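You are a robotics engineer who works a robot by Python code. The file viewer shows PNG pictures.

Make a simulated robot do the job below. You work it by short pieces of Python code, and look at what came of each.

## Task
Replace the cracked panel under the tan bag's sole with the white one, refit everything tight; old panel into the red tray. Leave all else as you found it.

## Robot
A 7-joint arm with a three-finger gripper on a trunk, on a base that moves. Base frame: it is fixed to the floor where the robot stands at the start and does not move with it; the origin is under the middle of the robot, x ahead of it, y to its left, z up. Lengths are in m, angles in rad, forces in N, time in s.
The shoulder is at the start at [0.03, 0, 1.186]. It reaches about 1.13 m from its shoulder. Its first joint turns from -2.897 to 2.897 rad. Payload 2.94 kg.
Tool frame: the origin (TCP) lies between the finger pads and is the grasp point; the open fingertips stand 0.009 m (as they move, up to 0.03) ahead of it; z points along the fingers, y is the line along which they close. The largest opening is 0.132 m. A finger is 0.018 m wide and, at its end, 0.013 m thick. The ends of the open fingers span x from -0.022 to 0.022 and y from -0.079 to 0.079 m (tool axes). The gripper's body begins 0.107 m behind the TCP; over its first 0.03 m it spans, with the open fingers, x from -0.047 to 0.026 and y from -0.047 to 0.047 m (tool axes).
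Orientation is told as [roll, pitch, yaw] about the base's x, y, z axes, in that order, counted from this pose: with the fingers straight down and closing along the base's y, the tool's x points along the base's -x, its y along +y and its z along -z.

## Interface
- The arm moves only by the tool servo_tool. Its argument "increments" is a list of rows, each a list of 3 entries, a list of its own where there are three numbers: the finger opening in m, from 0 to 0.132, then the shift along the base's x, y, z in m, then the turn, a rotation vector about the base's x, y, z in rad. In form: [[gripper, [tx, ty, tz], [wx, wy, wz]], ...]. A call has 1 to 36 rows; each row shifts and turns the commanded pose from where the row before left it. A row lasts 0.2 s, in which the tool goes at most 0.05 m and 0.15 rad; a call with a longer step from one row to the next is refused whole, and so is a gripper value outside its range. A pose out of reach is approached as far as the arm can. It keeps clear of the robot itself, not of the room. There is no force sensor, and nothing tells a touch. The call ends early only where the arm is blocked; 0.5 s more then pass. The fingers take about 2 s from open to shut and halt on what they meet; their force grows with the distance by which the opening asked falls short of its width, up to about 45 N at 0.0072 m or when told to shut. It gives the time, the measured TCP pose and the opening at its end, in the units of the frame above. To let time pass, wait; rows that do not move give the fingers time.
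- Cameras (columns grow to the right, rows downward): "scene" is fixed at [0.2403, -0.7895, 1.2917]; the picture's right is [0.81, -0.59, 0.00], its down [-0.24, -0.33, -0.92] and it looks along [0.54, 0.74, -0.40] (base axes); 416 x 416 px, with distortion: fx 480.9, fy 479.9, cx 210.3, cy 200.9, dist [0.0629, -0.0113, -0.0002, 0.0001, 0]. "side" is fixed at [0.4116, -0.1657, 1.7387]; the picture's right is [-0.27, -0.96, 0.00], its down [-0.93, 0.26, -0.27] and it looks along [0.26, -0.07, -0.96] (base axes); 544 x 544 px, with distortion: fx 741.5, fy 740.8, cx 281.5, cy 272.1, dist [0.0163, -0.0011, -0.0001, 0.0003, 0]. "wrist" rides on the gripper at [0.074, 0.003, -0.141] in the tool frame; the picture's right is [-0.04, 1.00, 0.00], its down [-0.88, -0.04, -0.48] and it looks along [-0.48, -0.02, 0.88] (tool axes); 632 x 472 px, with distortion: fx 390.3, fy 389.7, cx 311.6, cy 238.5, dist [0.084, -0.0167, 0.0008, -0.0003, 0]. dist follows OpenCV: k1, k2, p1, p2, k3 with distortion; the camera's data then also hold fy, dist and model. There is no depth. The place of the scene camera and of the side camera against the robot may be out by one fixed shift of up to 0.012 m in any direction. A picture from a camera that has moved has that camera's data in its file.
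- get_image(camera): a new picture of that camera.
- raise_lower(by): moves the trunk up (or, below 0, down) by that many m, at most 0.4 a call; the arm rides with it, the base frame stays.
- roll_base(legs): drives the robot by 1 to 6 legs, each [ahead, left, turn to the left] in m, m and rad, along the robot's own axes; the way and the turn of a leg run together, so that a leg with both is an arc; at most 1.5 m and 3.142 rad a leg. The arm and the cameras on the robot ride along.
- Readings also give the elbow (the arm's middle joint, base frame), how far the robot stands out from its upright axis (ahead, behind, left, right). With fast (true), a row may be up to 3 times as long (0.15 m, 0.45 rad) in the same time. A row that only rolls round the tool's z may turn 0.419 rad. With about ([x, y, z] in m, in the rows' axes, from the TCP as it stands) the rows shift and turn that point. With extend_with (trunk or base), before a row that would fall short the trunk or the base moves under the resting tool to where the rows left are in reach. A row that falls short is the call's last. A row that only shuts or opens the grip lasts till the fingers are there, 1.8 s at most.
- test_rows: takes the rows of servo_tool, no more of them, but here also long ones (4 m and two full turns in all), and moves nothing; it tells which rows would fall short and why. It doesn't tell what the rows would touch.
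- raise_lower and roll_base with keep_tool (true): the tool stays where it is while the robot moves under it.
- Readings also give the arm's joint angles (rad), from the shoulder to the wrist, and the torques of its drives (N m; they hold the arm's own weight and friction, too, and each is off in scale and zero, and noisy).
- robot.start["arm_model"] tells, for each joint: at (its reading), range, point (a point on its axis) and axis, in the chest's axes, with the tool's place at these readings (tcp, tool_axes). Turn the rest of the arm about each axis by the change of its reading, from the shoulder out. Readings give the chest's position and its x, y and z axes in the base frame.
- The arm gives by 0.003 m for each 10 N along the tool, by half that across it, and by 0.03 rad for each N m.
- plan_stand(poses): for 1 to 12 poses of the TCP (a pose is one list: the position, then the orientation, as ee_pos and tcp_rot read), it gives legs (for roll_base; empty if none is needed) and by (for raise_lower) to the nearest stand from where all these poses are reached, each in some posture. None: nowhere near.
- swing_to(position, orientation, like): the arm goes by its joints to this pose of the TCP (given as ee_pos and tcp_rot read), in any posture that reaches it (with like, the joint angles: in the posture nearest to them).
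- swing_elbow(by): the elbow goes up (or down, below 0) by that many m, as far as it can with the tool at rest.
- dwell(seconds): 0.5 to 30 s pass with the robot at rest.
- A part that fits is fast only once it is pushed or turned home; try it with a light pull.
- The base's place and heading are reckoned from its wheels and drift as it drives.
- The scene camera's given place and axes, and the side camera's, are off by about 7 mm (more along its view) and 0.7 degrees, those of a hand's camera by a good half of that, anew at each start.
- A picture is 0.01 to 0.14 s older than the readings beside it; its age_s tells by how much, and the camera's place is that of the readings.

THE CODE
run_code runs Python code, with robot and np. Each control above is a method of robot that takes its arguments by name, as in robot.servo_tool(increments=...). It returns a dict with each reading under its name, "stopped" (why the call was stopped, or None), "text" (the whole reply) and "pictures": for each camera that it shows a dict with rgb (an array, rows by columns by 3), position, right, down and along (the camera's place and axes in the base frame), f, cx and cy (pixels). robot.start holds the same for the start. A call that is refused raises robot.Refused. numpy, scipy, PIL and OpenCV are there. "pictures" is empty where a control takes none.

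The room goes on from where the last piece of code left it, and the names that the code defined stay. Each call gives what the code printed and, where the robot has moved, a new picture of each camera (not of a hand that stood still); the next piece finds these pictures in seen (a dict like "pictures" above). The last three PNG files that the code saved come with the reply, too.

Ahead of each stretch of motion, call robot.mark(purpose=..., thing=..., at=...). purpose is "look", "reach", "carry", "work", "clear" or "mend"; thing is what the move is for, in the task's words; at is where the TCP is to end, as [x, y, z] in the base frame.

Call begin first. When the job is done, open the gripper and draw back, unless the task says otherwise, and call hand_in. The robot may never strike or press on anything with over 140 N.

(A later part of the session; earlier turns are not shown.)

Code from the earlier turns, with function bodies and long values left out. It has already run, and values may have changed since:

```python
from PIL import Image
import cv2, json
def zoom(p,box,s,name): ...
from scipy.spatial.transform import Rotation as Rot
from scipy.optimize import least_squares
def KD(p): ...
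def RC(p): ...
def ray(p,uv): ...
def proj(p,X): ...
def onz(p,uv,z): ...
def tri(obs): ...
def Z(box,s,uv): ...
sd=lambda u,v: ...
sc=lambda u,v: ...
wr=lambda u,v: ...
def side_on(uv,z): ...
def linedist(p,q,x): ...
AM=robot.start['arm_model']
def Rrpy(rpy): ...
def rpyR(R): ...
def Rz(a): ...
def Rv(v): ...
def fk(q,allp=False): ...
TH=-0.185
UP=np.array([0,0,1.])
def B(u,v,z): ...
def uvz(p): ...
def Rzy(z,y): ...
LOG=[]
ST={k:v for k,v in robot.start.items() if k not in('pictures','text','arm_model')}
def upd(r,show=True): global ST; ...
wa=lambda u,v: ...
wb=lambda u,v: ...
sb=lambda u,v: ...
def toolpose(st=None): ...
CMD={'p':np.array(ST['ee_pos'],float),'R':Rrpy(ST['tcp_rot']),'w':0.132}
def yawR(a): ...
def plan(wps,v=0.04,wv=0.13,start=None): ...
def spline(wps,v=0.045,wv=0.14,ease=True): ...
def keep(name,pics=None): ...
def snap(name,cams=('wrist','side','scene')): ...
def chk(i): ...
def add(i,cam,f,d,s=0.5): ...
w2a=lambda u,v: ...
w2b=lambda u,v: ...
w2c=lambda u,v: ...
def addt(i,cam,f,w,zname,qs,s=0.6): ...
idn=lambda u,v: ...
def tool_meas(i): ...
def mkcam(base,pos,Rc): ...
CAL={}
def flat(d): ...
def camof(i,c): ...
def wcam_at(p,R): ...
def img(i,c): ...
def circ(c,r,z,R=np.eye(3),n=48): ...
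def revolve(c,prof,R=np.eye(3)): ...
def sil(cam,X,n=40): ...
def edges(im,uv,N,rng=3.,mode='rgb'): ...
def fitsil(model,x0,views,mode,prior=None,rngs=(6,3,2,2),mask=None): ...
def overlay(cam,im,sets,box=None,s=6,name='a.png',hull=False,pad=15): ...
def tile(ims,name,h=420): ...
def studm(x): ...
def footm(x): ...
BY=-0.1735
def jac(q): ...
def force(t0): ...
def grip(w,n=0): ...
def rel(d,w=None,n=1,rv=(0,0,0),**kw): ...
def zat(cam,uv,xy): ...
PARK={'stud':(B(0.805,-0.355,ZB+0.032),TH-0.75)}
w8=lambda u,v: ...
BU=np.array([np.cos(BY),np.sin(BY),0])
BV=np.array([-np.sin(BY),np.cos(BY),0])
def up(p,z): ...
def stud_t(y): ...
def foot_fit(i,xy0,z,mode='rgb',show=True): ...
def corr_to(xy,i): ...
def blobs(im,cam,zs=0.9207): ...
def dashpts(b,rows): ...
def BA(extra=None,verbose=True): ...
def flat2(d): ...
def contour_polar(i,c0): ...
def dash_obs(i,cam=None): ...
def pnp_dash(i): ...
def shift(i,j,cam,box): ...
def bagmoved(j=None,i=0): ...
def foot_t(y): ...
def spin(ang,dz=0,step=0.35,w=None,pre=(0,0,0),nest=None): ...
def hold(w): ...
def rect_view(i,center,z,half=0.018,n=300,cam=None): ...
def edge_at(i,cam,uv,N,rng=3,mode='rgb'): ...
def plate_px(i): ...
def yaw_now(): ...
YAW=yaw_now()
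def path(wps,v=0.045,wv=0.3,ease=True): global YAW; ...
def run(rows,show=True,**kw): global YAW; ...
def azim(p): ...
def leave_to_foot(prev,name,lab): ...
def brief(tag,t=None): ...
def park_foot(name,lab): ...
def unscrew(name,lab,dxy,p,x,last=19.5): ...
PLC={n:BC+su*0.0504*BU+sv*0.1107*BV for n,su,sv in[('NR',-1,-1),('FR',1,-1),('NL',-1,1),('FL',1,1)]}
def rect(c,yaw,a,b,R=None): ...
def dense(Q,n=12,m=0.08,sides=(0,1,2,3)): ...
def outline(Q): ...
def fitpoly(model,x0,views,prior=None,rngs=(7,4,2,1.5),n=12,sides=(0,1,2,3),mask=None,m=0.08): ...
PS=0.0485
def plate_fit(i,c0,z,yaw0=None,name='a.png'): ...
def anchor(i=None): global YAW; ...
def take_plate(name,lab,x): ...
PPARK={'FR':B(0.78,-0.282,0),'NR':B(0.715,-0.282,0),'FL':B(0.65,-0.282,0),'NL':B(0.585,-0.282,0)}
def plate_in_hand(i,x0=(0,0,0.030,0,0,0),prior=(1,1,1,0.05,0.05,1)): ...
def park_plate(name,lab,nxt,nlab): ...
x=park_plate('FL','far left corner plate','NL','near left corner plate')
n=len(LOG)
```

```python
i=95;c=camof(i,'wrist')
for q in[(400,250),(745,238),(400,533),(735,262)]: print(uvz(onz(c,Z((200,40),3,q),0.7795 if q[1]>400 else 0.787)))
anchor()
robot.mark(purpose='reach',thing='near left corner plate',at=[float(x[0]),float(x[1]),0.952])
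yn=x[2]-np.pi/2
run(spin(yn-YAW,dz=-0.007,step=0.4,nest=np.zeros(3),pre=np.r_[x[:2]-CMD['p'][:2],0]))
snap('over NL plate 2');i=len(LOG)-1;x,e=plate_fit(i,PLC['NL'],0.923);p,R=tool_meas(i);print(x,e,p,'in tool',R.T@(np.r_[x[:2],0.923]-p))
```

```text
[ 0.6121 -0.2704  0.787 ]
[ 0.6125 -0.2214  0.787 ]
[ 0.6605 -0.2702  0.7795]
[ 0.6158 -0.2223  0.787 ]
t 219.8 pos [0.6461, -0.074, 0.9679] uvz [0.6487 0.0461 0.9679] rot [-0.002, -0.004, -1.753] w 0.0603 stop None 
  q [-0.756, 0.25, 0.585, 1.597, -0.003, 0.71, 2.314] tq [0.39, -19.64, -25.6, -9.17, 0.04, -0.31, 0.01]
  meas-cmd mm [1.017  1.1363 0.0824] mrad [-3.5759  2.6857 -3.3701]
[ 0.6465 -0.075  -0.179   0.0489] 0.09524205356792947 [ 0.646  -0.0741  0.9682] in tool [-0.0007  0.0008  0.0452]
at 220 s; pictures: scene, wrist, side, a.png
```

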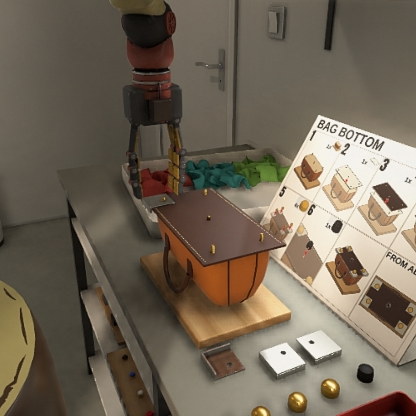

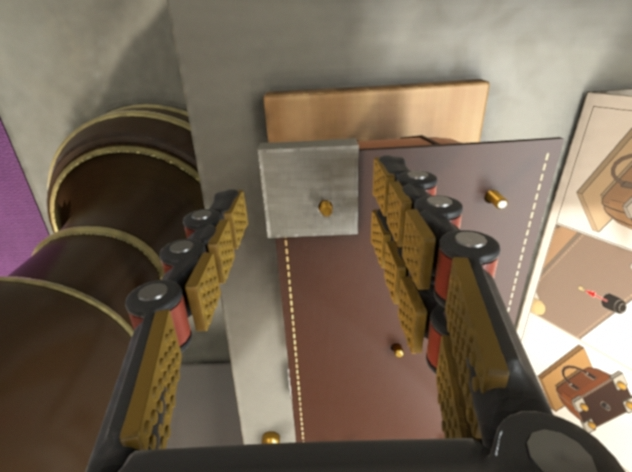

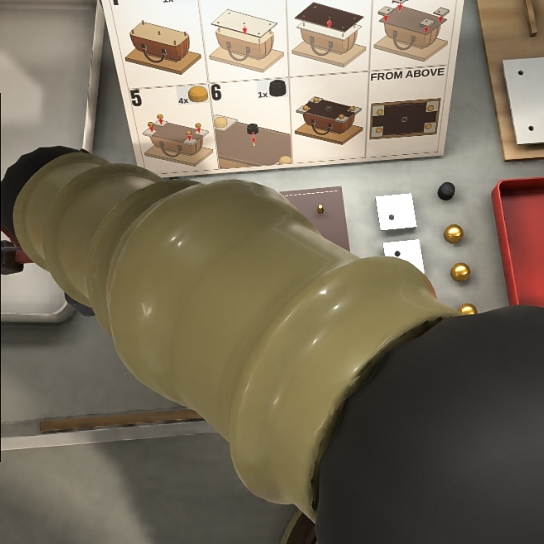

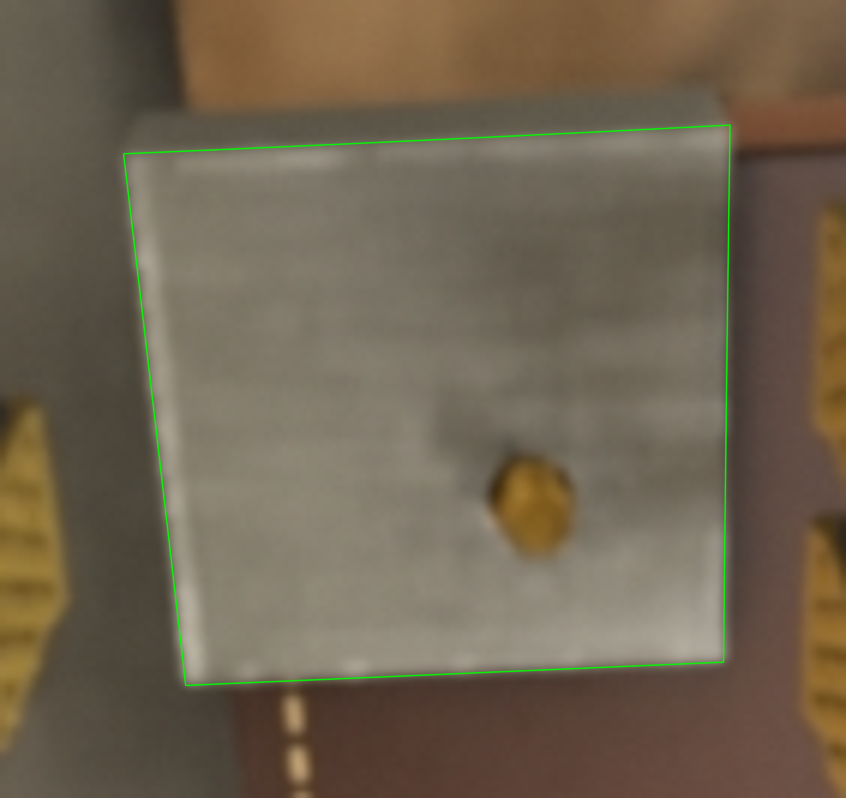

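```python
p,R=anchor();t0=ST['joint torques'];g=np.r_[x[:2],0.9513]
run(path([(g+[0,0,0.006],None,0.056,0.012),(g,None,0.056,0.006)]),False);brief('down',t0);F=force(t0)
if F[2]>-2: run([[0.056,[0,0,-0.0012],[0,0,0]]],False);brief('down more',t0)
robot.mark(purpose='work',thing='near left corner plate: lift off its post',at=(g+[0,0,0.02]).tolist())
run(hold(0.0455),False);brief('grip',t0);snap('NL plate gripped');print(plate_in_hand(len(LOG)-1)[0]*1000)
run(path([(CMD['p']+[0,0,0.018],None,None,0.005)]),False);brief('lift',t0);snap('NL plate lifted');bagmoved();print(plate_in_hand(len(LOG)-1)[0]*1000)
for i in range(83,95):
    if 'plate gr' in LOG[i][0] or 'lifted' in LOG[i][0] or 'plate down' in LOG[i][0]: print(i,LOG[i][0],plate_in_hand(i)[0]*1000)
```

```text
down z 0.952 w 0.0561 q7 2.311 tq7 0.06 err [-0.8 -1.6  0.7] yawerr -6.4 F [-1.8  0.2 -3.3] None
grip z 0.9523 w 0.049 q7 2.321 tq7 -0.21 err [ 0.3 -1.1  1. ] yawerr -5.4 F [-2.6  0.7 -2.6] None
[ 0.5668  0.3372 28.6361 22.4503 11.2792  0.2873]
lift z 0.9688 w 0.049 q7 2.316 tq7 -0.09 err [-0.9 -0.6 -0.5] yawerr -7.4 F [-0.6  1.1  0.1] None
board NR [-0.34  0.66] board FR [-0.02  0.62] bag [-0.21  0.55] ref tray [0.01 0.04]
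[ 0.4598  0.3024 28.9087 19.4125  7.0404 -1.4254]
83 FR plate gripped [-0.4998 -0.0135 29.2511 -6.0759  2.1829 -2.9008]
84 FR plate lifted [ -0.2102  -0.1741  28.0154 -36.2363  -4.3461  -8.8766]
85 FR plate down [-0.4176  0.0338 29.0697 -0.0114  4.9983 -1.5841]
88 NR plate gripped [  0.2501  -0.0104  29.3204 -11.8422   9.2174  -9.3116]
89 NR plate lifted [  0.2056  -0.013   29.4616 -12.9011   9.1631  -9.1393]
90 NR plate down [ 0.1308  0.1082 29.397   1.7162 -6.5917 -2.4779]
93 FL plate gripped [ -0.4657  -0.2523  29.8198   0.6179 -12.9711  -3.3066]
94 FL plate lifted [-0.5193 -0.2556 29.9724 -1.4391 -9.9793 -3.5878]
at 223 s; pictures: scene, wrist, side
```

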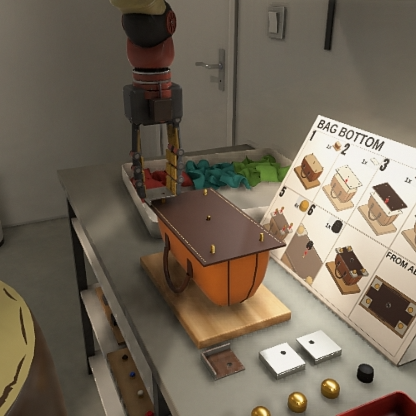

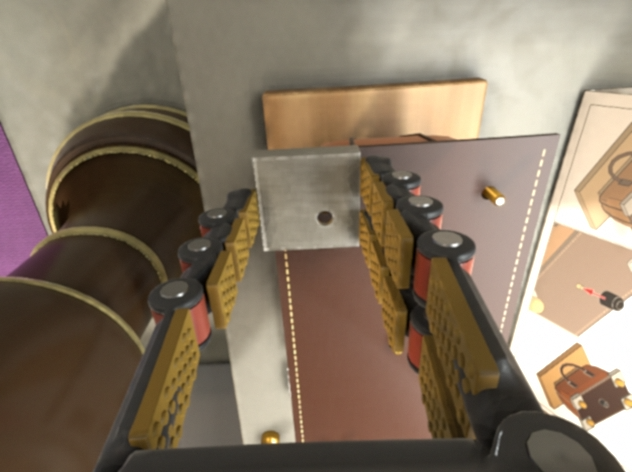

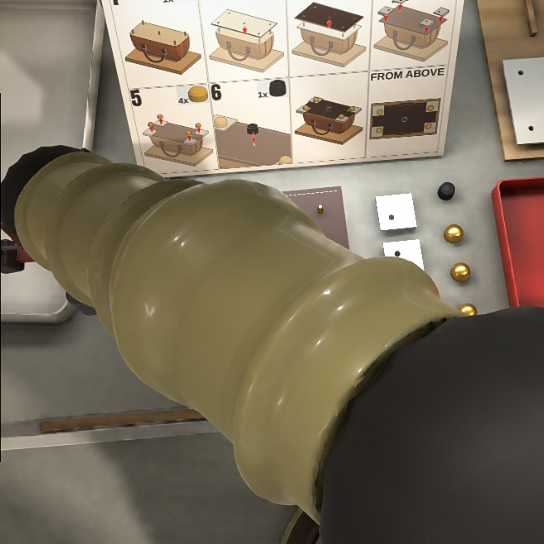

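```python
anchor();PPARK['NL']=B(0.592,-0.309,0);pk=up(PPARK['NL'],0.8168);p0=CMD['p'].copy()
robot.mark(purpose='carry',thing='near left corner plate to the bench',at=pk.tolist())
run(path([(up(p0,0.98),None,None,0.015),(B(0.66,-0.1,0.982),None,None,0.04),(B(0.635,-0.27,0.975),None,None,0.04),(B(0.615,-0.305,0.93),None,None,0.035),(up(pk,0.835),None,None,0.035),(pk,None,None,0.01)]),False);brief('set')
snap('NL plate down');PARK['pNL']=(np.array(ST['ee_pos']),YAW)
```

```text
set z 0.8191 w 0.049 q7 1.648 tq7 -0.11 err [-0.7 -1.1  2.3] yawerr -7.4 F  None
at 227 s; pictures: scene, wrist, side
```

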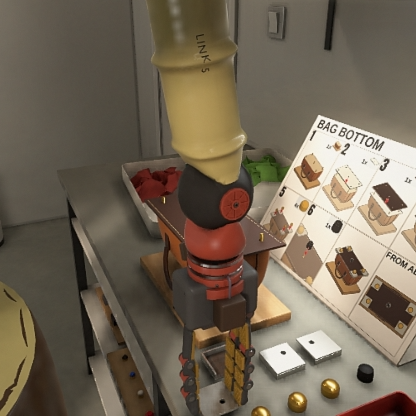

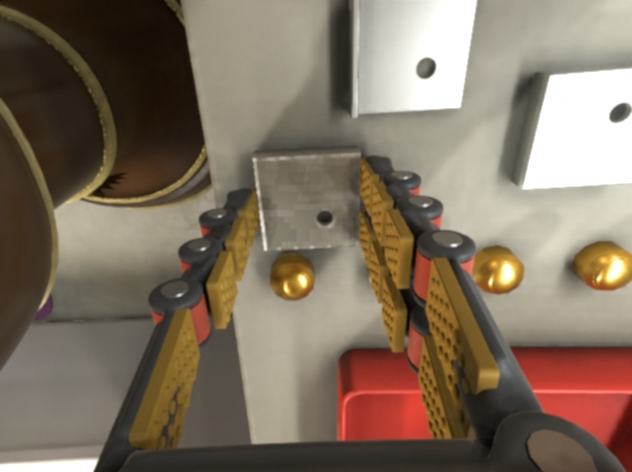

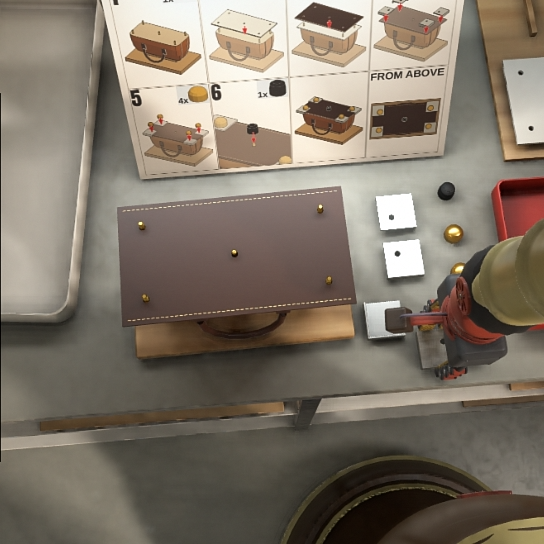

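```python
def longrows(seq,start=None):
    st=start or CMD;p,R=st['p'].copy(),st['R'].copy();rows=[]
    for p1,R1 in seq:
        rows.append([0.03,(np.array(p1)-p).tolist(),Rot.from_matrix(R1@R.T).as_rotvec().tolist()]);p,R=np.array(p1),R1
    return rows
def pitched(a,roll=0,az=0):
    """fingers towards +u (turned by az), pitched down by a; roll 0: camera below, two fingers on the left"""
    return Rz(az)@Rv(BV*a)@Rzy(BU,BV)@Rz(roll)
for sgn in(1,-1):
    seq=[(B(0.612,-0.3,0.86),yawR(BY)),(B(0.62,-0.27,1.0),yawR(BY)),(B(0.655,0,0.99),yawR(BY)),(B(0.58,0,0.97),pitched(0.8)),(B(0.56,0,0.918),pitched(0)),(B(0.596,0,0.918),pitched(0)),(B(0.58,0.05,0.96),pitched(0)),
     (B(0.57,0.1,0.96),pitched(0,sgn*np.pi/2)),(B(0.57,0.15,0.9),pitched(0.2,sgn*np.pi*0.999)),(B(0.56,0.15,0.81),pitched(0.35,sgn*np.pi*0.999)),(B(0.52,0.1,0.88),pitched(0.1,sgn*2.3)),(B(0.56,-0.063,0.92),pitched(0,sgn*np.pi/2)),(B(0.606,-0.063,0.92),pitched(0,sgn*np.pi/2)),(B(0.606,-0.063,0.96),pitched(0,sgn*np.pi/2)),(B(0.5,0.33,0.96),pitched(0,sgn*np.pi/2)),(B(0.49,0.33,0.78),pitched(0,sgn*np.pi/2))]
    try: print(sgn,robot.test_rows(increments=longrows(seq))['text'])
    except robot.Refused as ex: print(ex)
```

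```text
1 would fall short: row 8, 9, 10, 11, 12, 13, 14, 15, 16 (row 8: joint 3, 7 at its end (1 is at the shoulder); short by 0.045 m and 1.414 rad; no clear posture reaches the last pose from here; it does with the base -0.141 m ahead and 0.141 to the left; with extend_with the robot looks for a place from which the rows are in reach)
-1 would fall short: row 11, 12, 15, 16 (row 11: the arm would meet the robot's body; short by 0.083 m and 0.768 rad; no clear posture reaches the last pose from here; it does with the base -0.141 m ahead and 0.141 to the left; with extend_with the robot looks for a place from which the rows are in reach)
at 227 s; pictures: scene, wrist, side
```

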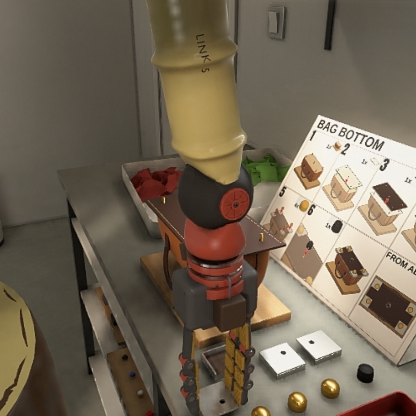

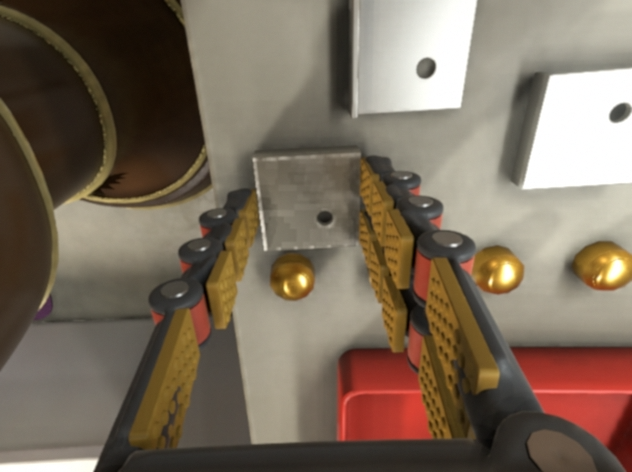

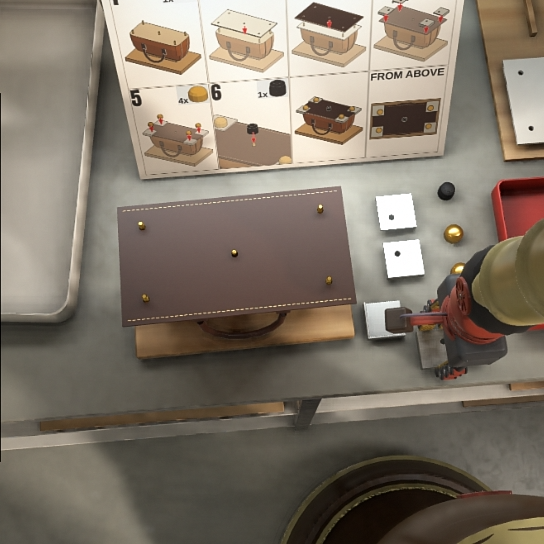

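```python
QR=np.array(AM['range'])
def ik(p,R,q0,chest=None,CA=None):
    CA=np.array(ST['chest axes']).T if CA is None else CA;ch=np.array(ST['chest position']) if chest is None else chest
    pt=CA.T@(np.array(p)-ch);Rt=CA.T@R
    def f(q):
        T,Rq=fk(q);return np.r_[(T-pt)*100,Rot.from_matrix(Rq@Rt.T).as_rotvec()*30,(q-q0)*0.02]
    s=least_squares(f,np.clip(q0,QR[:,0]+1e-3,QR[:,1]-1e-3),bounds=(QR[:,0],QR[:,1]));return s.x,np.abs(s.fun[:6]).max()
def stand_ok(p,R):
    r=robot.plan_stand(poses=[list(map(float,p))+list(map(float,rpyR(R)))]);return r['legs'],r['by']
q0=np.array([-1.2,0.3,1.2,1.8,1.2,-1.2,0.0])
for nm,p,R in [('platepick',B(0.596,0,0.918),pitched(0)),('plateput',B(0.56,0.15,0.81),pitched(0.35,np.pi)),('pinch+',B(0.6,-0.063,0.92),pitched(0,np.pi/2)),('pinch-',B(0.6,-0.063,0.92),pitched(0,-np.pi/2)),
  ('pre+',B(0.58,-0.063,0.92),pitched(0,np.pi/2)),('pre-',B(0.58,-0.063,0.92),pitched(0,-np.pi/2)),
  ('park+',B(0.49,0.33,0.78),pitched(0,np.pi/2)),('park-',B(0.49,0.33,0.78),pitched(0,-np.pi/2)),('park2+',B(0.49,0.23,0.78),pitched(0,np.pi/2)),('park2-',B(0.49,0.23,0.78),pitched(0,-np.pi/2))]:
    out=[]
    for q5,q6 in((1.2,-1.2),(-1.2,1.2),(1.2,1.2),(-1.2,-1.2)):
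        for q7 in(-2,0,2):
            q,e=ik(p,R,np.array([-1.2,0.3,1.2,1.8,q5,q6,q7]))
            if e<0.05 and not any(np.abs(q[4:]-o[4:]).max()<0.5 for o in out): out.append(q)
    print(nm,stand_ok(p,R),[o.round(2).tolist() for o in out])
```

```text
code67:20: UserWarning: Gimbal lock detected. Setting third angle to zero since it is not possible to uniquely determine all angles.
  print(nm,stand_ok(p,R),[o.round(2).tolist() for o in out])
platepick ([], 0.0) [[-1.31, 0.19, 1.57, 1.27, 1.29, -1.54, -0.1], [-1.31, 0.63, 0.92, 1.74, -1.85, 1.61, -3.0]]
plateput ([], 0.0) [[-1.44, 0.62, 1.11, 1.17, 1.5, -1.19, 2.89], [-1.44, 0.53, 1.3, 1.0, -1.61, 1.19, -0.32]]
pinch+ ([], 0.0) [[-1.24, 0.14, 1.59, 1.43, 1.22, -1.58, 1.59], [-1.24, 0.33, 1.35, 1.59, -1.92, 1.61, -1.45]]
pinch- ([], 0.0) [[-1.24, 0.32, 1.36, 1.58, 1.22, -1.61, -1.45], [-1.24, 0.14, 1.59, 1.43, -1.93, 1.58, 1.59]]
pre+ ([], 0.0) [[-1.31, 0.13, 1.6, 1.44, 1.29, -1.58, 1.6], [-1.31, 0.32, 1.36, 1.6, -1.85, 1.61, -1.44]]
pre- ([], 0.0) [[-1.31, 0.32, 1.36, 1.59, 1.29, -1.61, -1.44], [-1.31, 0.13, 1.6, 1.44, -1.86, 1.58, 1.6]]
park+ ([[0.0, 0.0, 0.262]], -0.2) [[-1.61, 1.35, 0.61, 0.64, 1.58, -1.58, 1.03], [-1.61, 1.38, 0.52, 0.73, -1.56, 1.58, -2.08]]
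park- ([[0.0, 0.0, 0.262]], -0.2) [[-1.61, 1.38, 0.52, 0.73, 1.58, -1.58, -2.08], [-1.61, 1.35, 0.61, 0.64, -1.56, 1.58, 1.03]]
park2+ ([[0.0, 0.0, 0.262]], 0.0) [[-1.61, 1.1, 0.9, 0.81, 1.59, -1.58, 1.25], [-1.61, 1.15, 0.78, 0.93, -1.55, 1.58, -1.86]]
park2- ([[0.0, 0.0, 0.262]], 0.0) [[-1.61, 1.15, 0.78, 0.93, 1.59, -1.58, -1.86], [-1.61, 1.1, 0.9, 0.81, -1.55, 1.58, 1.25]]
at 227 s; pictures: scene, wrist, side
```

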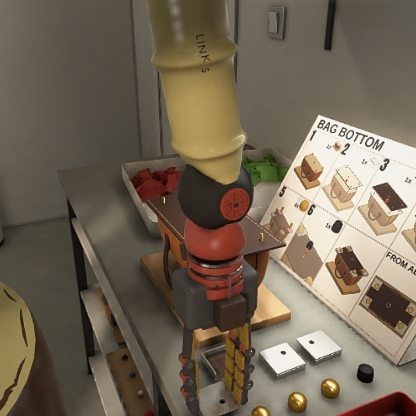

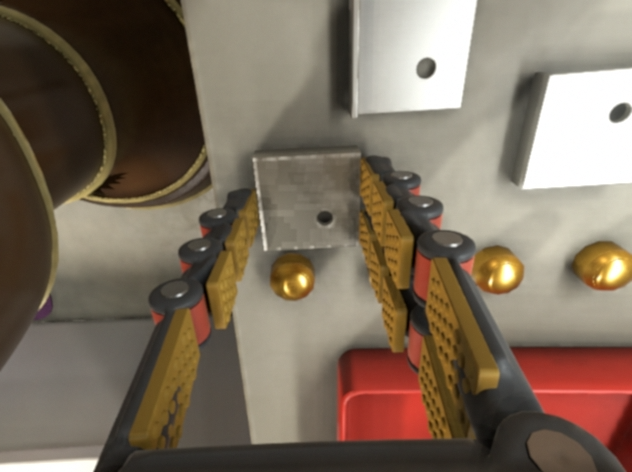

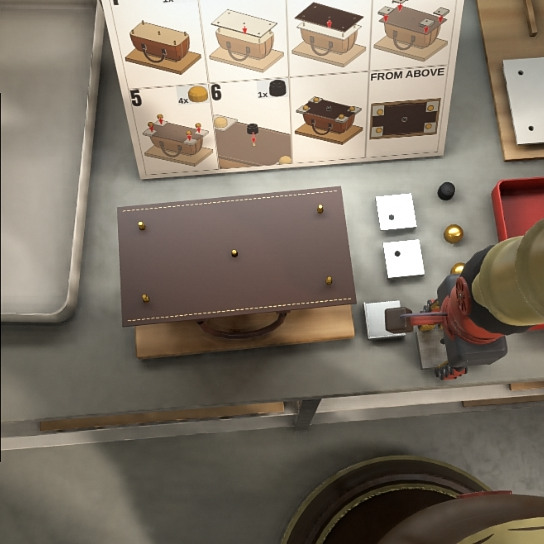

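```python
WP0=np.array([*B(0.9235,-0.586,0)[:2],0.799,TH-0.021,0.131,0.251])
def wpm(y): return rect(y[:3],y[3],y[4],y[5])
def holes(y,R=None,a=0.0858,b=0.2058):
    return np.vstack([rect(y[:3],y[3],a,b,R),np.array(y[:3])[None]])
vis=[]
for i in range(1,len(LOG)):
    c=camof(i,'wrist');H=holes(WP0);ok=((H-c['position'])@c['along']>0.05);uv=proj(c,H)
    ok&=(uv[:,0]>5)&(uv[:,0]<627)&(uv[:,1]>5)&(uv[:,1]<445)
    g=[]
    for k in np.where(ok)[0]:
        u,v=np.round(uv[k]).astype(int);pat=img(i,'wrist')[max(v-9,0):v+10,max(u-9,0):u+10].astype(float)
        if np.median(pat[...,2])>140 and pat.sum(2).min()<0.75*np.median(pat.sum(2)): g.append(int(k))
    if g: vis.append(i);print(i,LOG[i][0],g,round(np.linalg.norm(H[3]-c['position']),2),end=' | ')
```

```text
1 stand [2, 3] 0.56 | 8 over stud park [0, 2, 4] 0.35 | 9 stud down [3] 0.27 | 10 stud released [3] 0.27 | 11 over NR [3, 4] 0.55 | 12 NR gripped [3] 0.54 | 38 NR foot down [3] 0.29 | 39 near right brass foot released [3] 0.29 | 82 over FR plate [2] 0.49 | 83 FR plate gripped [2] 0.48 | 84 FR plate lifted [2] 0.49 | 87 over NR plate [2, 3] 0.54 | 88 NR plate gripped [2, 3] 0.53 | 89 NR plate lifted [2, 3] 0.54 |
at 227 s; pictures: none, as the robot has not moved
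```

```python
def dark_centroid(im,uv,r=7,it=3,ch=None):
    f=im.astype(float).sum(2) if ch is None else im[...,ch].astype(float);c=np.array(uv,float)
    for k in range(it):
        u,v=np.round(c).astype(int);Y,X=np.mgrid[v-r:v+r+1,u-r:u+r+1];Y=np.clip(Y,0,im.shape[0]-1);X=np.clip(X,0,im.shape[1]-1);P=f[Y,X]
        bg=np.percentile(P,60);m=(bg-P)/(bg-P.min()+1e-6);w=np.clip((m-0.25)/0.4,0,1)*(np.hypot(X-c[0],Y-c[1])<=r)
        c=np.array([(X*w).sum(),(Y*w).sum()])/w.sum()
    return c,w.sum()
HO=[]
for i,ks in [(1,[2]),(8,[0,2,4]),(9,[3]),(11,[3,4]),(12,[3]),(38,[3]),(82,[2]),(84,[2]),(87,[2,3]),(89,[2,3])]:
    c=camof(i,'wrist');uv=proj(c,holes(WP0))
    for k in ks:
        q,a=dark_centroid(img(i,'wrist'),uv[k],r=9 if i in(9,38) else (4 if (i,k)==(8,4) else 6));HO.append((c,k,q,i));
c=CAL['cams']['side'];uv=proj(c,holes(WP0))
for k in(2,3): HO.append((c,k,dark_centroid(img(0,'side'),uv[k],r=5)[0],0))
def fitH(fixed=True):
    f=lambda y:np.concatenate([proj(c,holes(y,None,*( (0.0858,0.2058) if fixed else y[4:6]))[k])[0]-q for c,k,q,i in HO])
    s=least_squares(f,np.r_[WP0[:4],0.0858,0.2058][:4 if fixed else 6],loss='soft_l1',x_scale=0.001);return s.x,s.fun.reshape(-1,2)
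y,r=fitH(False);print(y,uvz(y[:3]));y,r=fitH();print(y,uvz(y[:3]));print(np.round(r,1).tolist())
WP=np.r_[y,0.131,0.251]
ims=[]
for i in(9,38,87,89,1,8):
    c=camof(i,'wrist');ks=[(k,q) for cc,k,q,j in HO if j==i and k in(2,3)]
    for k,q in ks:
        Xh=onz(c,q,y[2]);Rw=Rz(y[3]);su=1 if k==2 else -1
        for nm,d,tn in(('u',Rw[:,0]*su,Rw[:,1]),('v',Rw[:,1],Rw[:,0])):
            t=np.linspace(-0.012,0.012,7)[:,None];X=Xh+0.0225*d+t*tn;uv=proj(c,X);N=proj(c,X+0.001*d)-uv;N/=np.linalg.norm(N,axis=1)[:,None]
            o,w=edges(img(i,'wrist'),uv,N,3,'rgb');dist=[(onz(c,p+oo*n,y[2])-Xh)@d for p,oo,n in zip(uv,o,N)]
            print(i,k,nm,round(np.median(dist)*1000,2),round(np.std(dist)*1000,2),'white',img(i,'wrist')[int(q[1])+8,int(q[0])-8])
zoom(img(38,'wrist'),(0,370,180,450),7,'a.png');zoom(img(87,'wrist'),(0,310,110,450),7,'b.png')
```

```text
[ 0.7974 -0.7411  0.8023 -0.2014  0.0851  0.204 ] [ 0.9201 -0.5817  0.8023]
[ 0.7979 -0.7424  0.8017 -0.2005] [ 0.9208 -0.583   0.8017]
[[0.3, -0.1], [-0.6, 0.0], [-0.5, 0.2], [-0.3, 0.3], [0.2, -7.0], [-0.8, 1.1], [-1.0, 1.2], [0.3, -0.2], [-1.8, -0.8], [1.4, 0.4], [1.4, 0.4], [-0.5, 0.7], [-0.2, 0.7], [0.4, -0.1], [0.8, -0.1], [-0.3, -0.1], [-0.5, -0.2]]
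9 3 u 22.85 1.06 white [53 48 40]
9 3 v 24.19 0.02 white [53 48 40]
38 3 u 22.24 0.06 white [254 254 247]
38 3 v 22.76 1.1 white [254 254 247]
87 2 u 22.11 0.13 white [228 225 210]
87 2 v 24.69 1.07 white [228 225 210]
87 3 u 22.55 0.19 white [255 255 251]
87 3 v 24.57 0.04 white [255 255 251]
89 2 u 22.15 0.18 white [209 207 193]
89 2 v 22.49 1.18 white [209 207 193]
89 3 u 22.72 0.21 white [255 249 234]
89 3 v 24.59 0.05 white [255 249 234]
1 2 u 22.11 0.04 white [190 187 176]
1 2 v 23.04 0.19 white [190 187 176]
8 2 u 22.08 0.57 white [231 228 213]
8 2 v 23.13 1.79 white [231 228 213]
at 227 s; pictures: a.png, b.png
```

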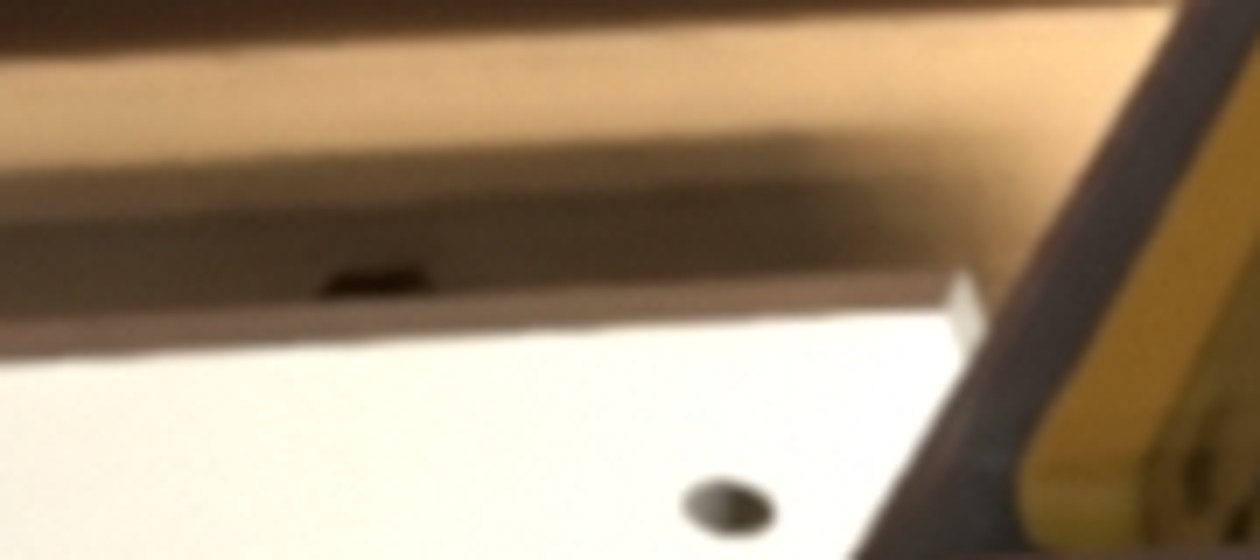

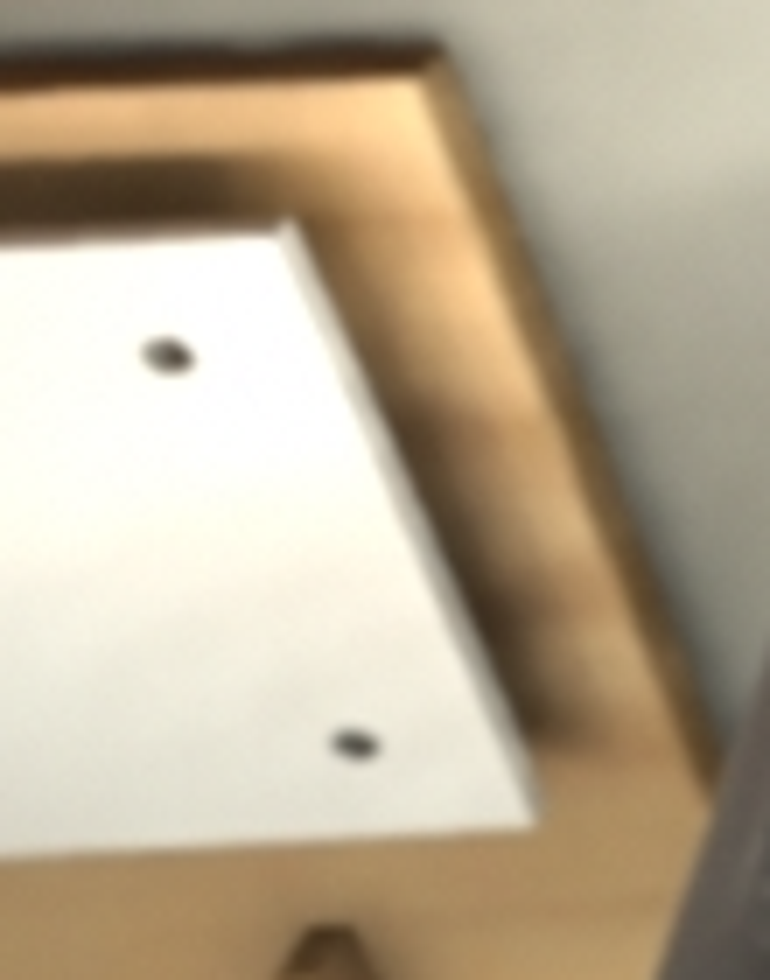

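```python
j=len(LOG)-1;c=camof(j,'wrist');zoom(img(j,'wrist'),(335,0,490,130),8,'a.png')
def fallen(y): return rect([y[0],y[1],0.7800],y[2],PS,PS)
x0=[*B(0.6362,-0.246,0)[:2],TH]
xf,e=fitpoly(fallen,x0,[(c,img(j,'wrist')),(camof(95,'wrist'),img(95,'wrist'))],rngs=(3,2,1.5),sides=(0,1));print(xf,uvz(np.r_[xf[:2],0]),e)
lip=lambda y:rect(np.r_[y[:2],0.787]+Rz(y[2])@[-PS/2+0.0012,0,0],y[2],0.0024,PS)
tile([overlay(camof(k,'wrist'),img(k,'wrist'),[outline(fallen(xf)),outline(lip(xf))],s=5,name=None,pad=12) for k in(j,95)],'b.png',640)
ims=[]
for k in(8,38,27,11,95,85,82):
    I=np.array(Image.fromarray(img(k,'wrist')).crop((325,145,395,215)).resize((420,420),Image.BICUBIC));cv2.putText(I,str(LOG[k][2]['gripper_width']),(5,410),0,0.8,(0,255,0),2);ims.append(I)
Image.fromarray(np.vstack([np.hstack(ims[:4]),np.hstack(ims[4:]+[ims[0]*0])])).save('c.png')
```

```text
[ 0.58   -0.3592 -0.1879] [ 0.6362 -0.2464  0.    ] 0.3602935335496653
at 227 s; pictures: a.png, b.png, c.png
```

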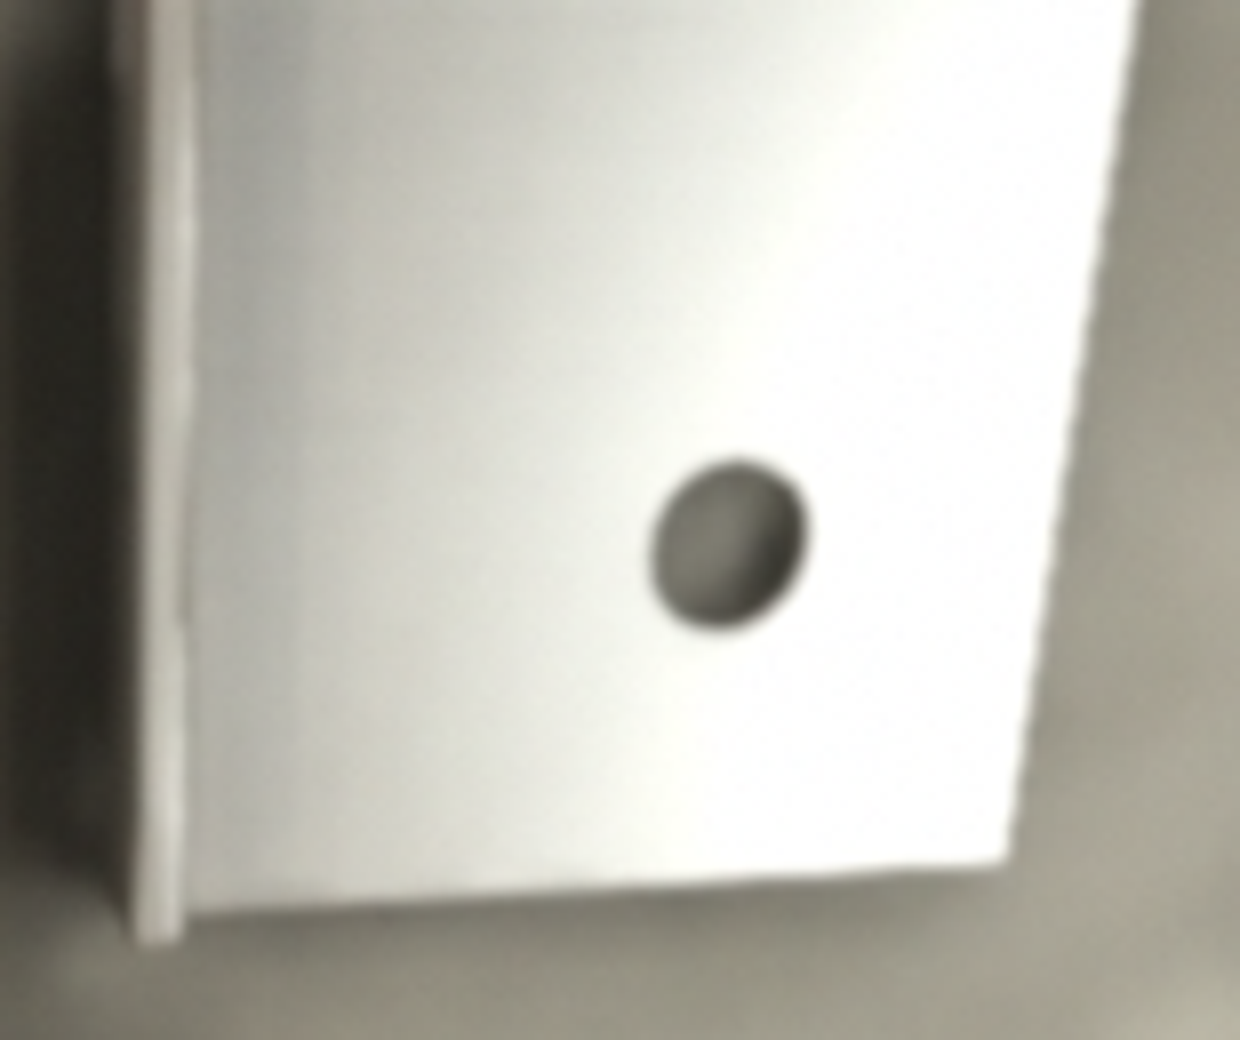

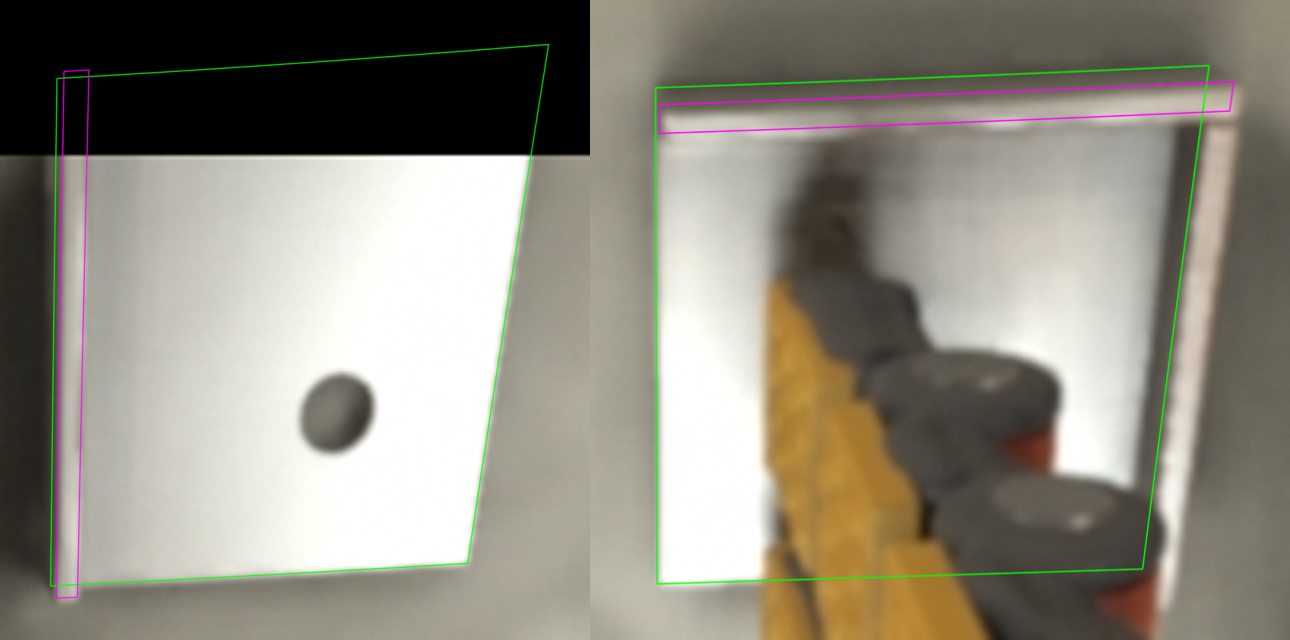

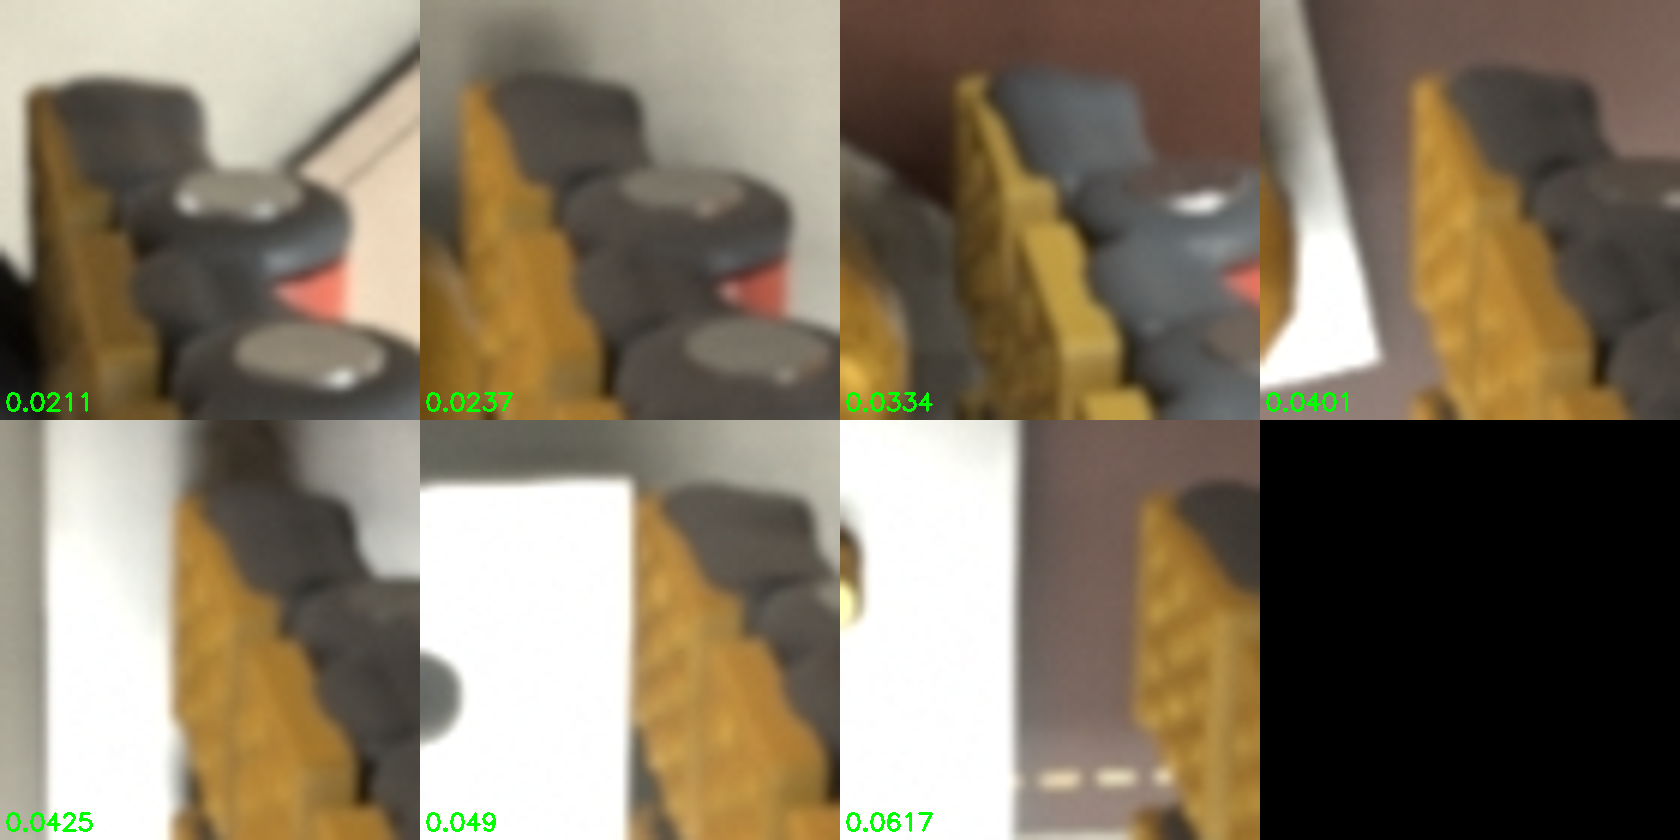

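```python
def ext(w): return 0.032-(0.0597-np.sqrt(0.0597**2-((w-0.041)/2)**2))
robot.mark(purpose='clear',thing='near left corner plate',at=(CMD['p']+[0,0,0.025]).tolist())
run(hold(0.06),False);snap('NL plate released');anchor();brief('rel')
LIP=np.r_[xf[:2],0]+Rz(xf[2])@[-PS/2+0.0014,-0.006,0]
robot.mark(purpose='mend',thing='fallen corner plate: pinch its lip',at=up(LIP,0.81).tolist())
p0=CMD['p'].copy()
run(path([(p0+[0,0,0.022],None,0.06,0.015),(up(LIP,0.842),xf[2]-np.pi/2,0.012,0.015),(up(LIP,0.826),None,0.012,0.008)]));snap('over lip');j=len(LOG)-1
c=camof(j,'wrist');overlay(c,img(j,'wrist'),[outline(fallen(xf)),outline(lip(xf))],s=5,pad=40)
```

```text
rel z 0.8177 w 0.0607 q7 1.662 tq7 0.01 err [-0.  -0.   0.2] yawerr -5.4 F  None
t 230.0 pos [0.5572, -0.36, 0.8241] uvz [ 0.6139 -0.2514  0.8241] rot [-0.003, -0.005, -1.765] w 0.0124 stop None 
  q [-0.218, 0.154, 0.88, 1.887, -0.016, 0.223, 1.799] tq [-0.06, -15.27, -20.47, -4.05, 0.12, -0.37, 0.02]
  meas-cmd mm [ 0.7574  0.8451 -1.9   ] mrad [-4.3394  3.8948 -6.3236]
at 230 s; pictures: scene, wrist, side, a.png
```

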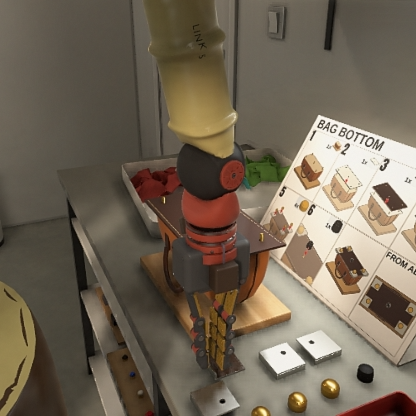

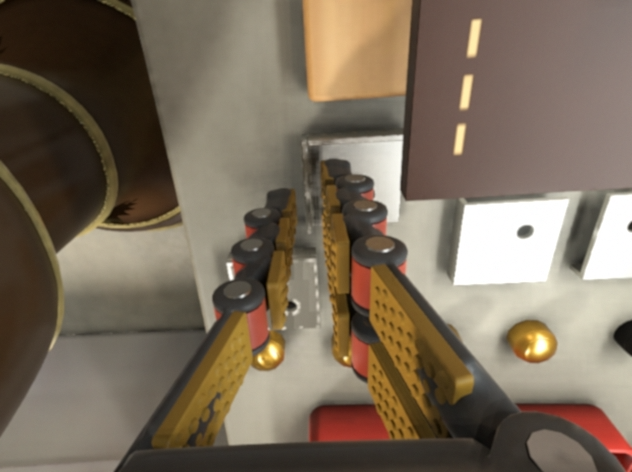

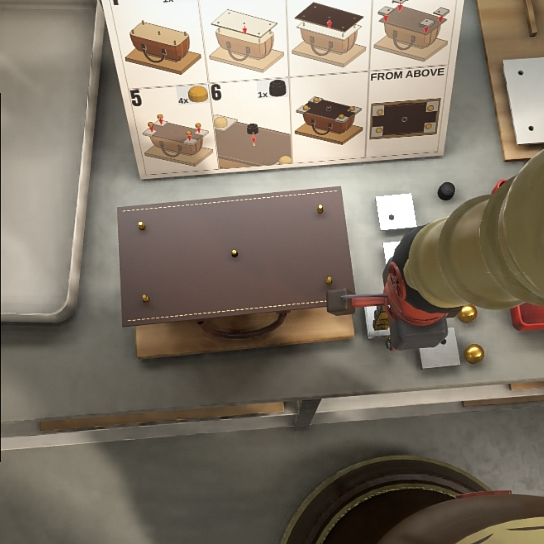

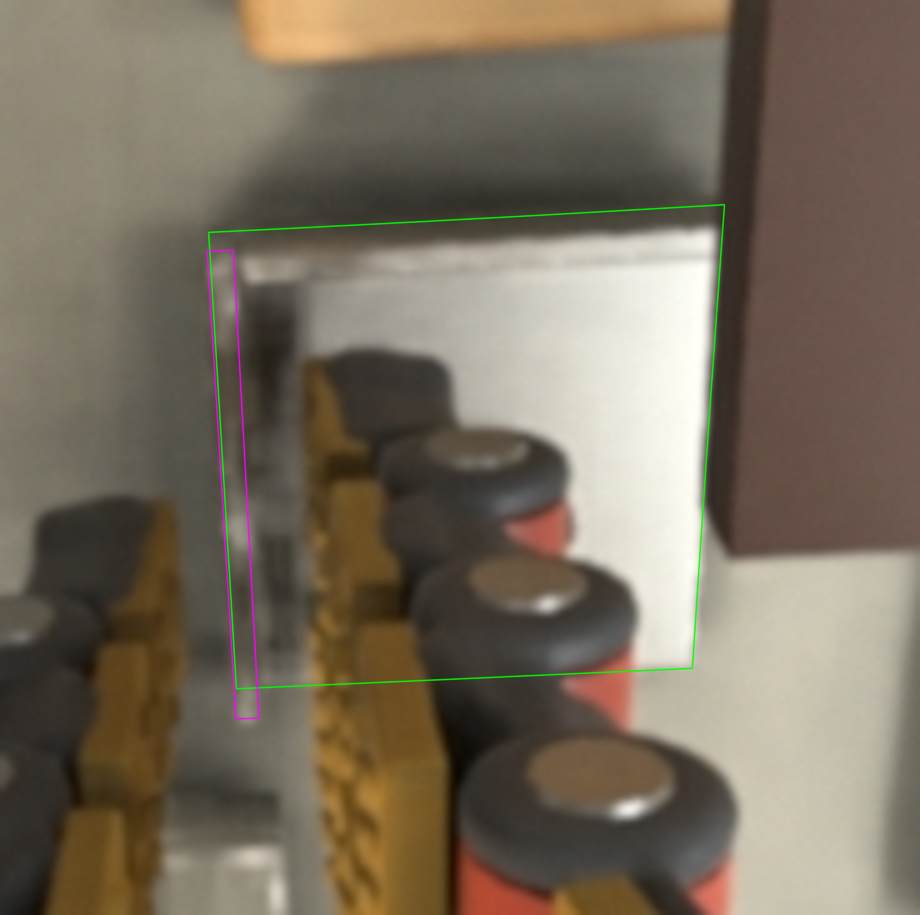

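```python
p,R=anchor();t0=ST['joint torques'];g=up(LIP,0.8107)+B(-0.0002,-0.0005,0)
run(path([(g,None,0.012,0.006)]),False);brief('down',t0)
run([[0.0,[0,0,-0.0008],[0,0,0]]]+hold(0.0)*3,False);brief('grip',t0);snap('lip pinched')
robot.mark(purpose='mend',thing='fallen corner plate: lay it on the edge of the sole to turn it over',at=B(0.66,0,0.953).tolist())
run(path([(CMD['p']+B(0,-0.012,0.03),None,None,0.012)]),False);brief('lift',t0);snap('lip lifted')
```

```text
down z 0.8109 w 0.0124 q7 1.792 tq7 -0.1 err [1.  0.4 0.2] yawerr -4.3 F [-1.2  0.3  1.6] None
grip z 0.8115 w 0.0029 q7 1.798 tq7 -0.05 err [ 1.1 -1.   1.6] yawerr -6.3 F [-0.4 -0.4  0.5] None
lift z 0.8407 w 0.0029 q7 1.763 tq7 0.01 err [ 1.1 -0.5  0.8] yawerr -6.3 F [ 0.2  1.6 -2.2] None
at 234 s; pictures: scene, wrist, side
```

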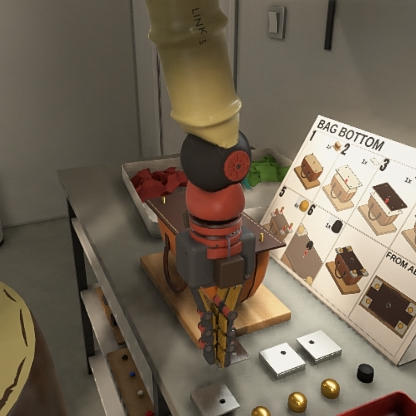

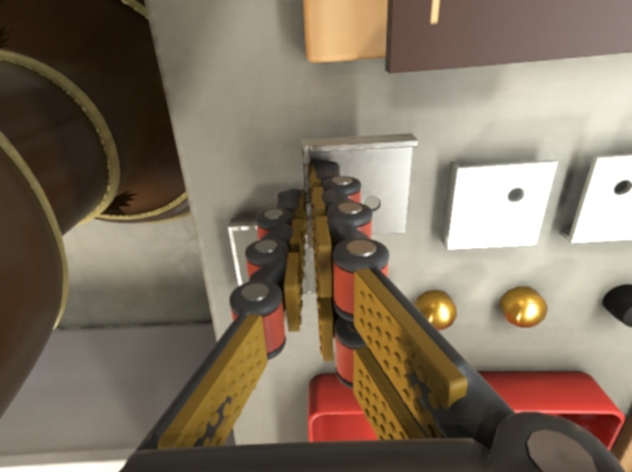

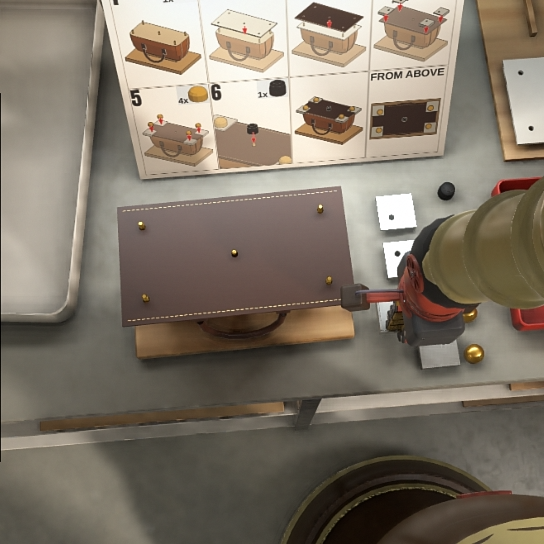

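```python
# present place of the bag, from the stitches in the last good wrist pictures
def bag_from(idx):
    b0=CAL['bag'].copy();O=[]
    for i in idx:
        cam=camof(i,'wrist');rows=dash_obs(i,cam)
        if len(rows)>8: O.append((cam,rows))
    f=lambda y:np.concatenate([(proj(c,dashpts(np.r_[y[0],y[1],y[3],y[2],b0[4:]],r))-r[:,2:]).ravel()/np.sqrt(len(r)) for c,r in O])
    s=least_squares(f,np.r_[b0[:2],b0[3],b0[2]],loss='soft_l1',x_scale=0.001);return s.x,len(O)
CAL['bag'][:2]+=[-0.0007,-0.0009]
y,n=bag_from([40,54,68,82,87,89,92,94,97,98,100]);print(y,n,CAL['bag'])
BC=np.r_[y[:2],0];BY=float(y[2]);BU=np.array([np.cos(BY),np.sin(BY),0]);BV=np.array([-np.sin(BY),np.cos(BY),0]);CAL['bag'][:2]=y[:2];CAL['bag'][3]=BY
def G(a,b,z): return BC+a*BU+b*BV+z*UP
anchor();p0=CMD['p'].copy();FC=G(-0.0717-0.018+0.02425,0.045,0);g=up(FC+0.0232*BU+0.006*BV,0.9542);y1=BY+np.pi/2
run(path([(up(p0+B(0.01,-0.005,0),0.92),YAW+0.3,None),(B(0.64,-0.25,0.99),YAW+1.0,None),(up(g,0.99),y1-0.25,None),(up(g,0.968),y1,None,0.015)]));snap('flip over sole')
```

```text
[ 0.6759 -0.1924 -0.1806  0.9203] 11 [ 0.6768 -0.1918  0.9207 -0.1763  0.0651  0.0052]
t 239.1 pos [0.6446, -0.1341, 0.9675] uvz [ 0.6583 -0.0132  0.9675] rot [0.003, -0.002, 1.384] w 0.0029 stop None 
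  q [-0.656, 0.182, 0.607, 1.679, 0.007, 0.668, -0.93] tq [0.31, -19.23, -25.3, -9.01, 0.0, -0.23, -0.02]
  meas-cmd mm [ 1.1281  0.5473 -0.5   ] mrad [ 2.5143  2.5842 -6.1996]
at 239 s; pictures: scene, wrist, side
```

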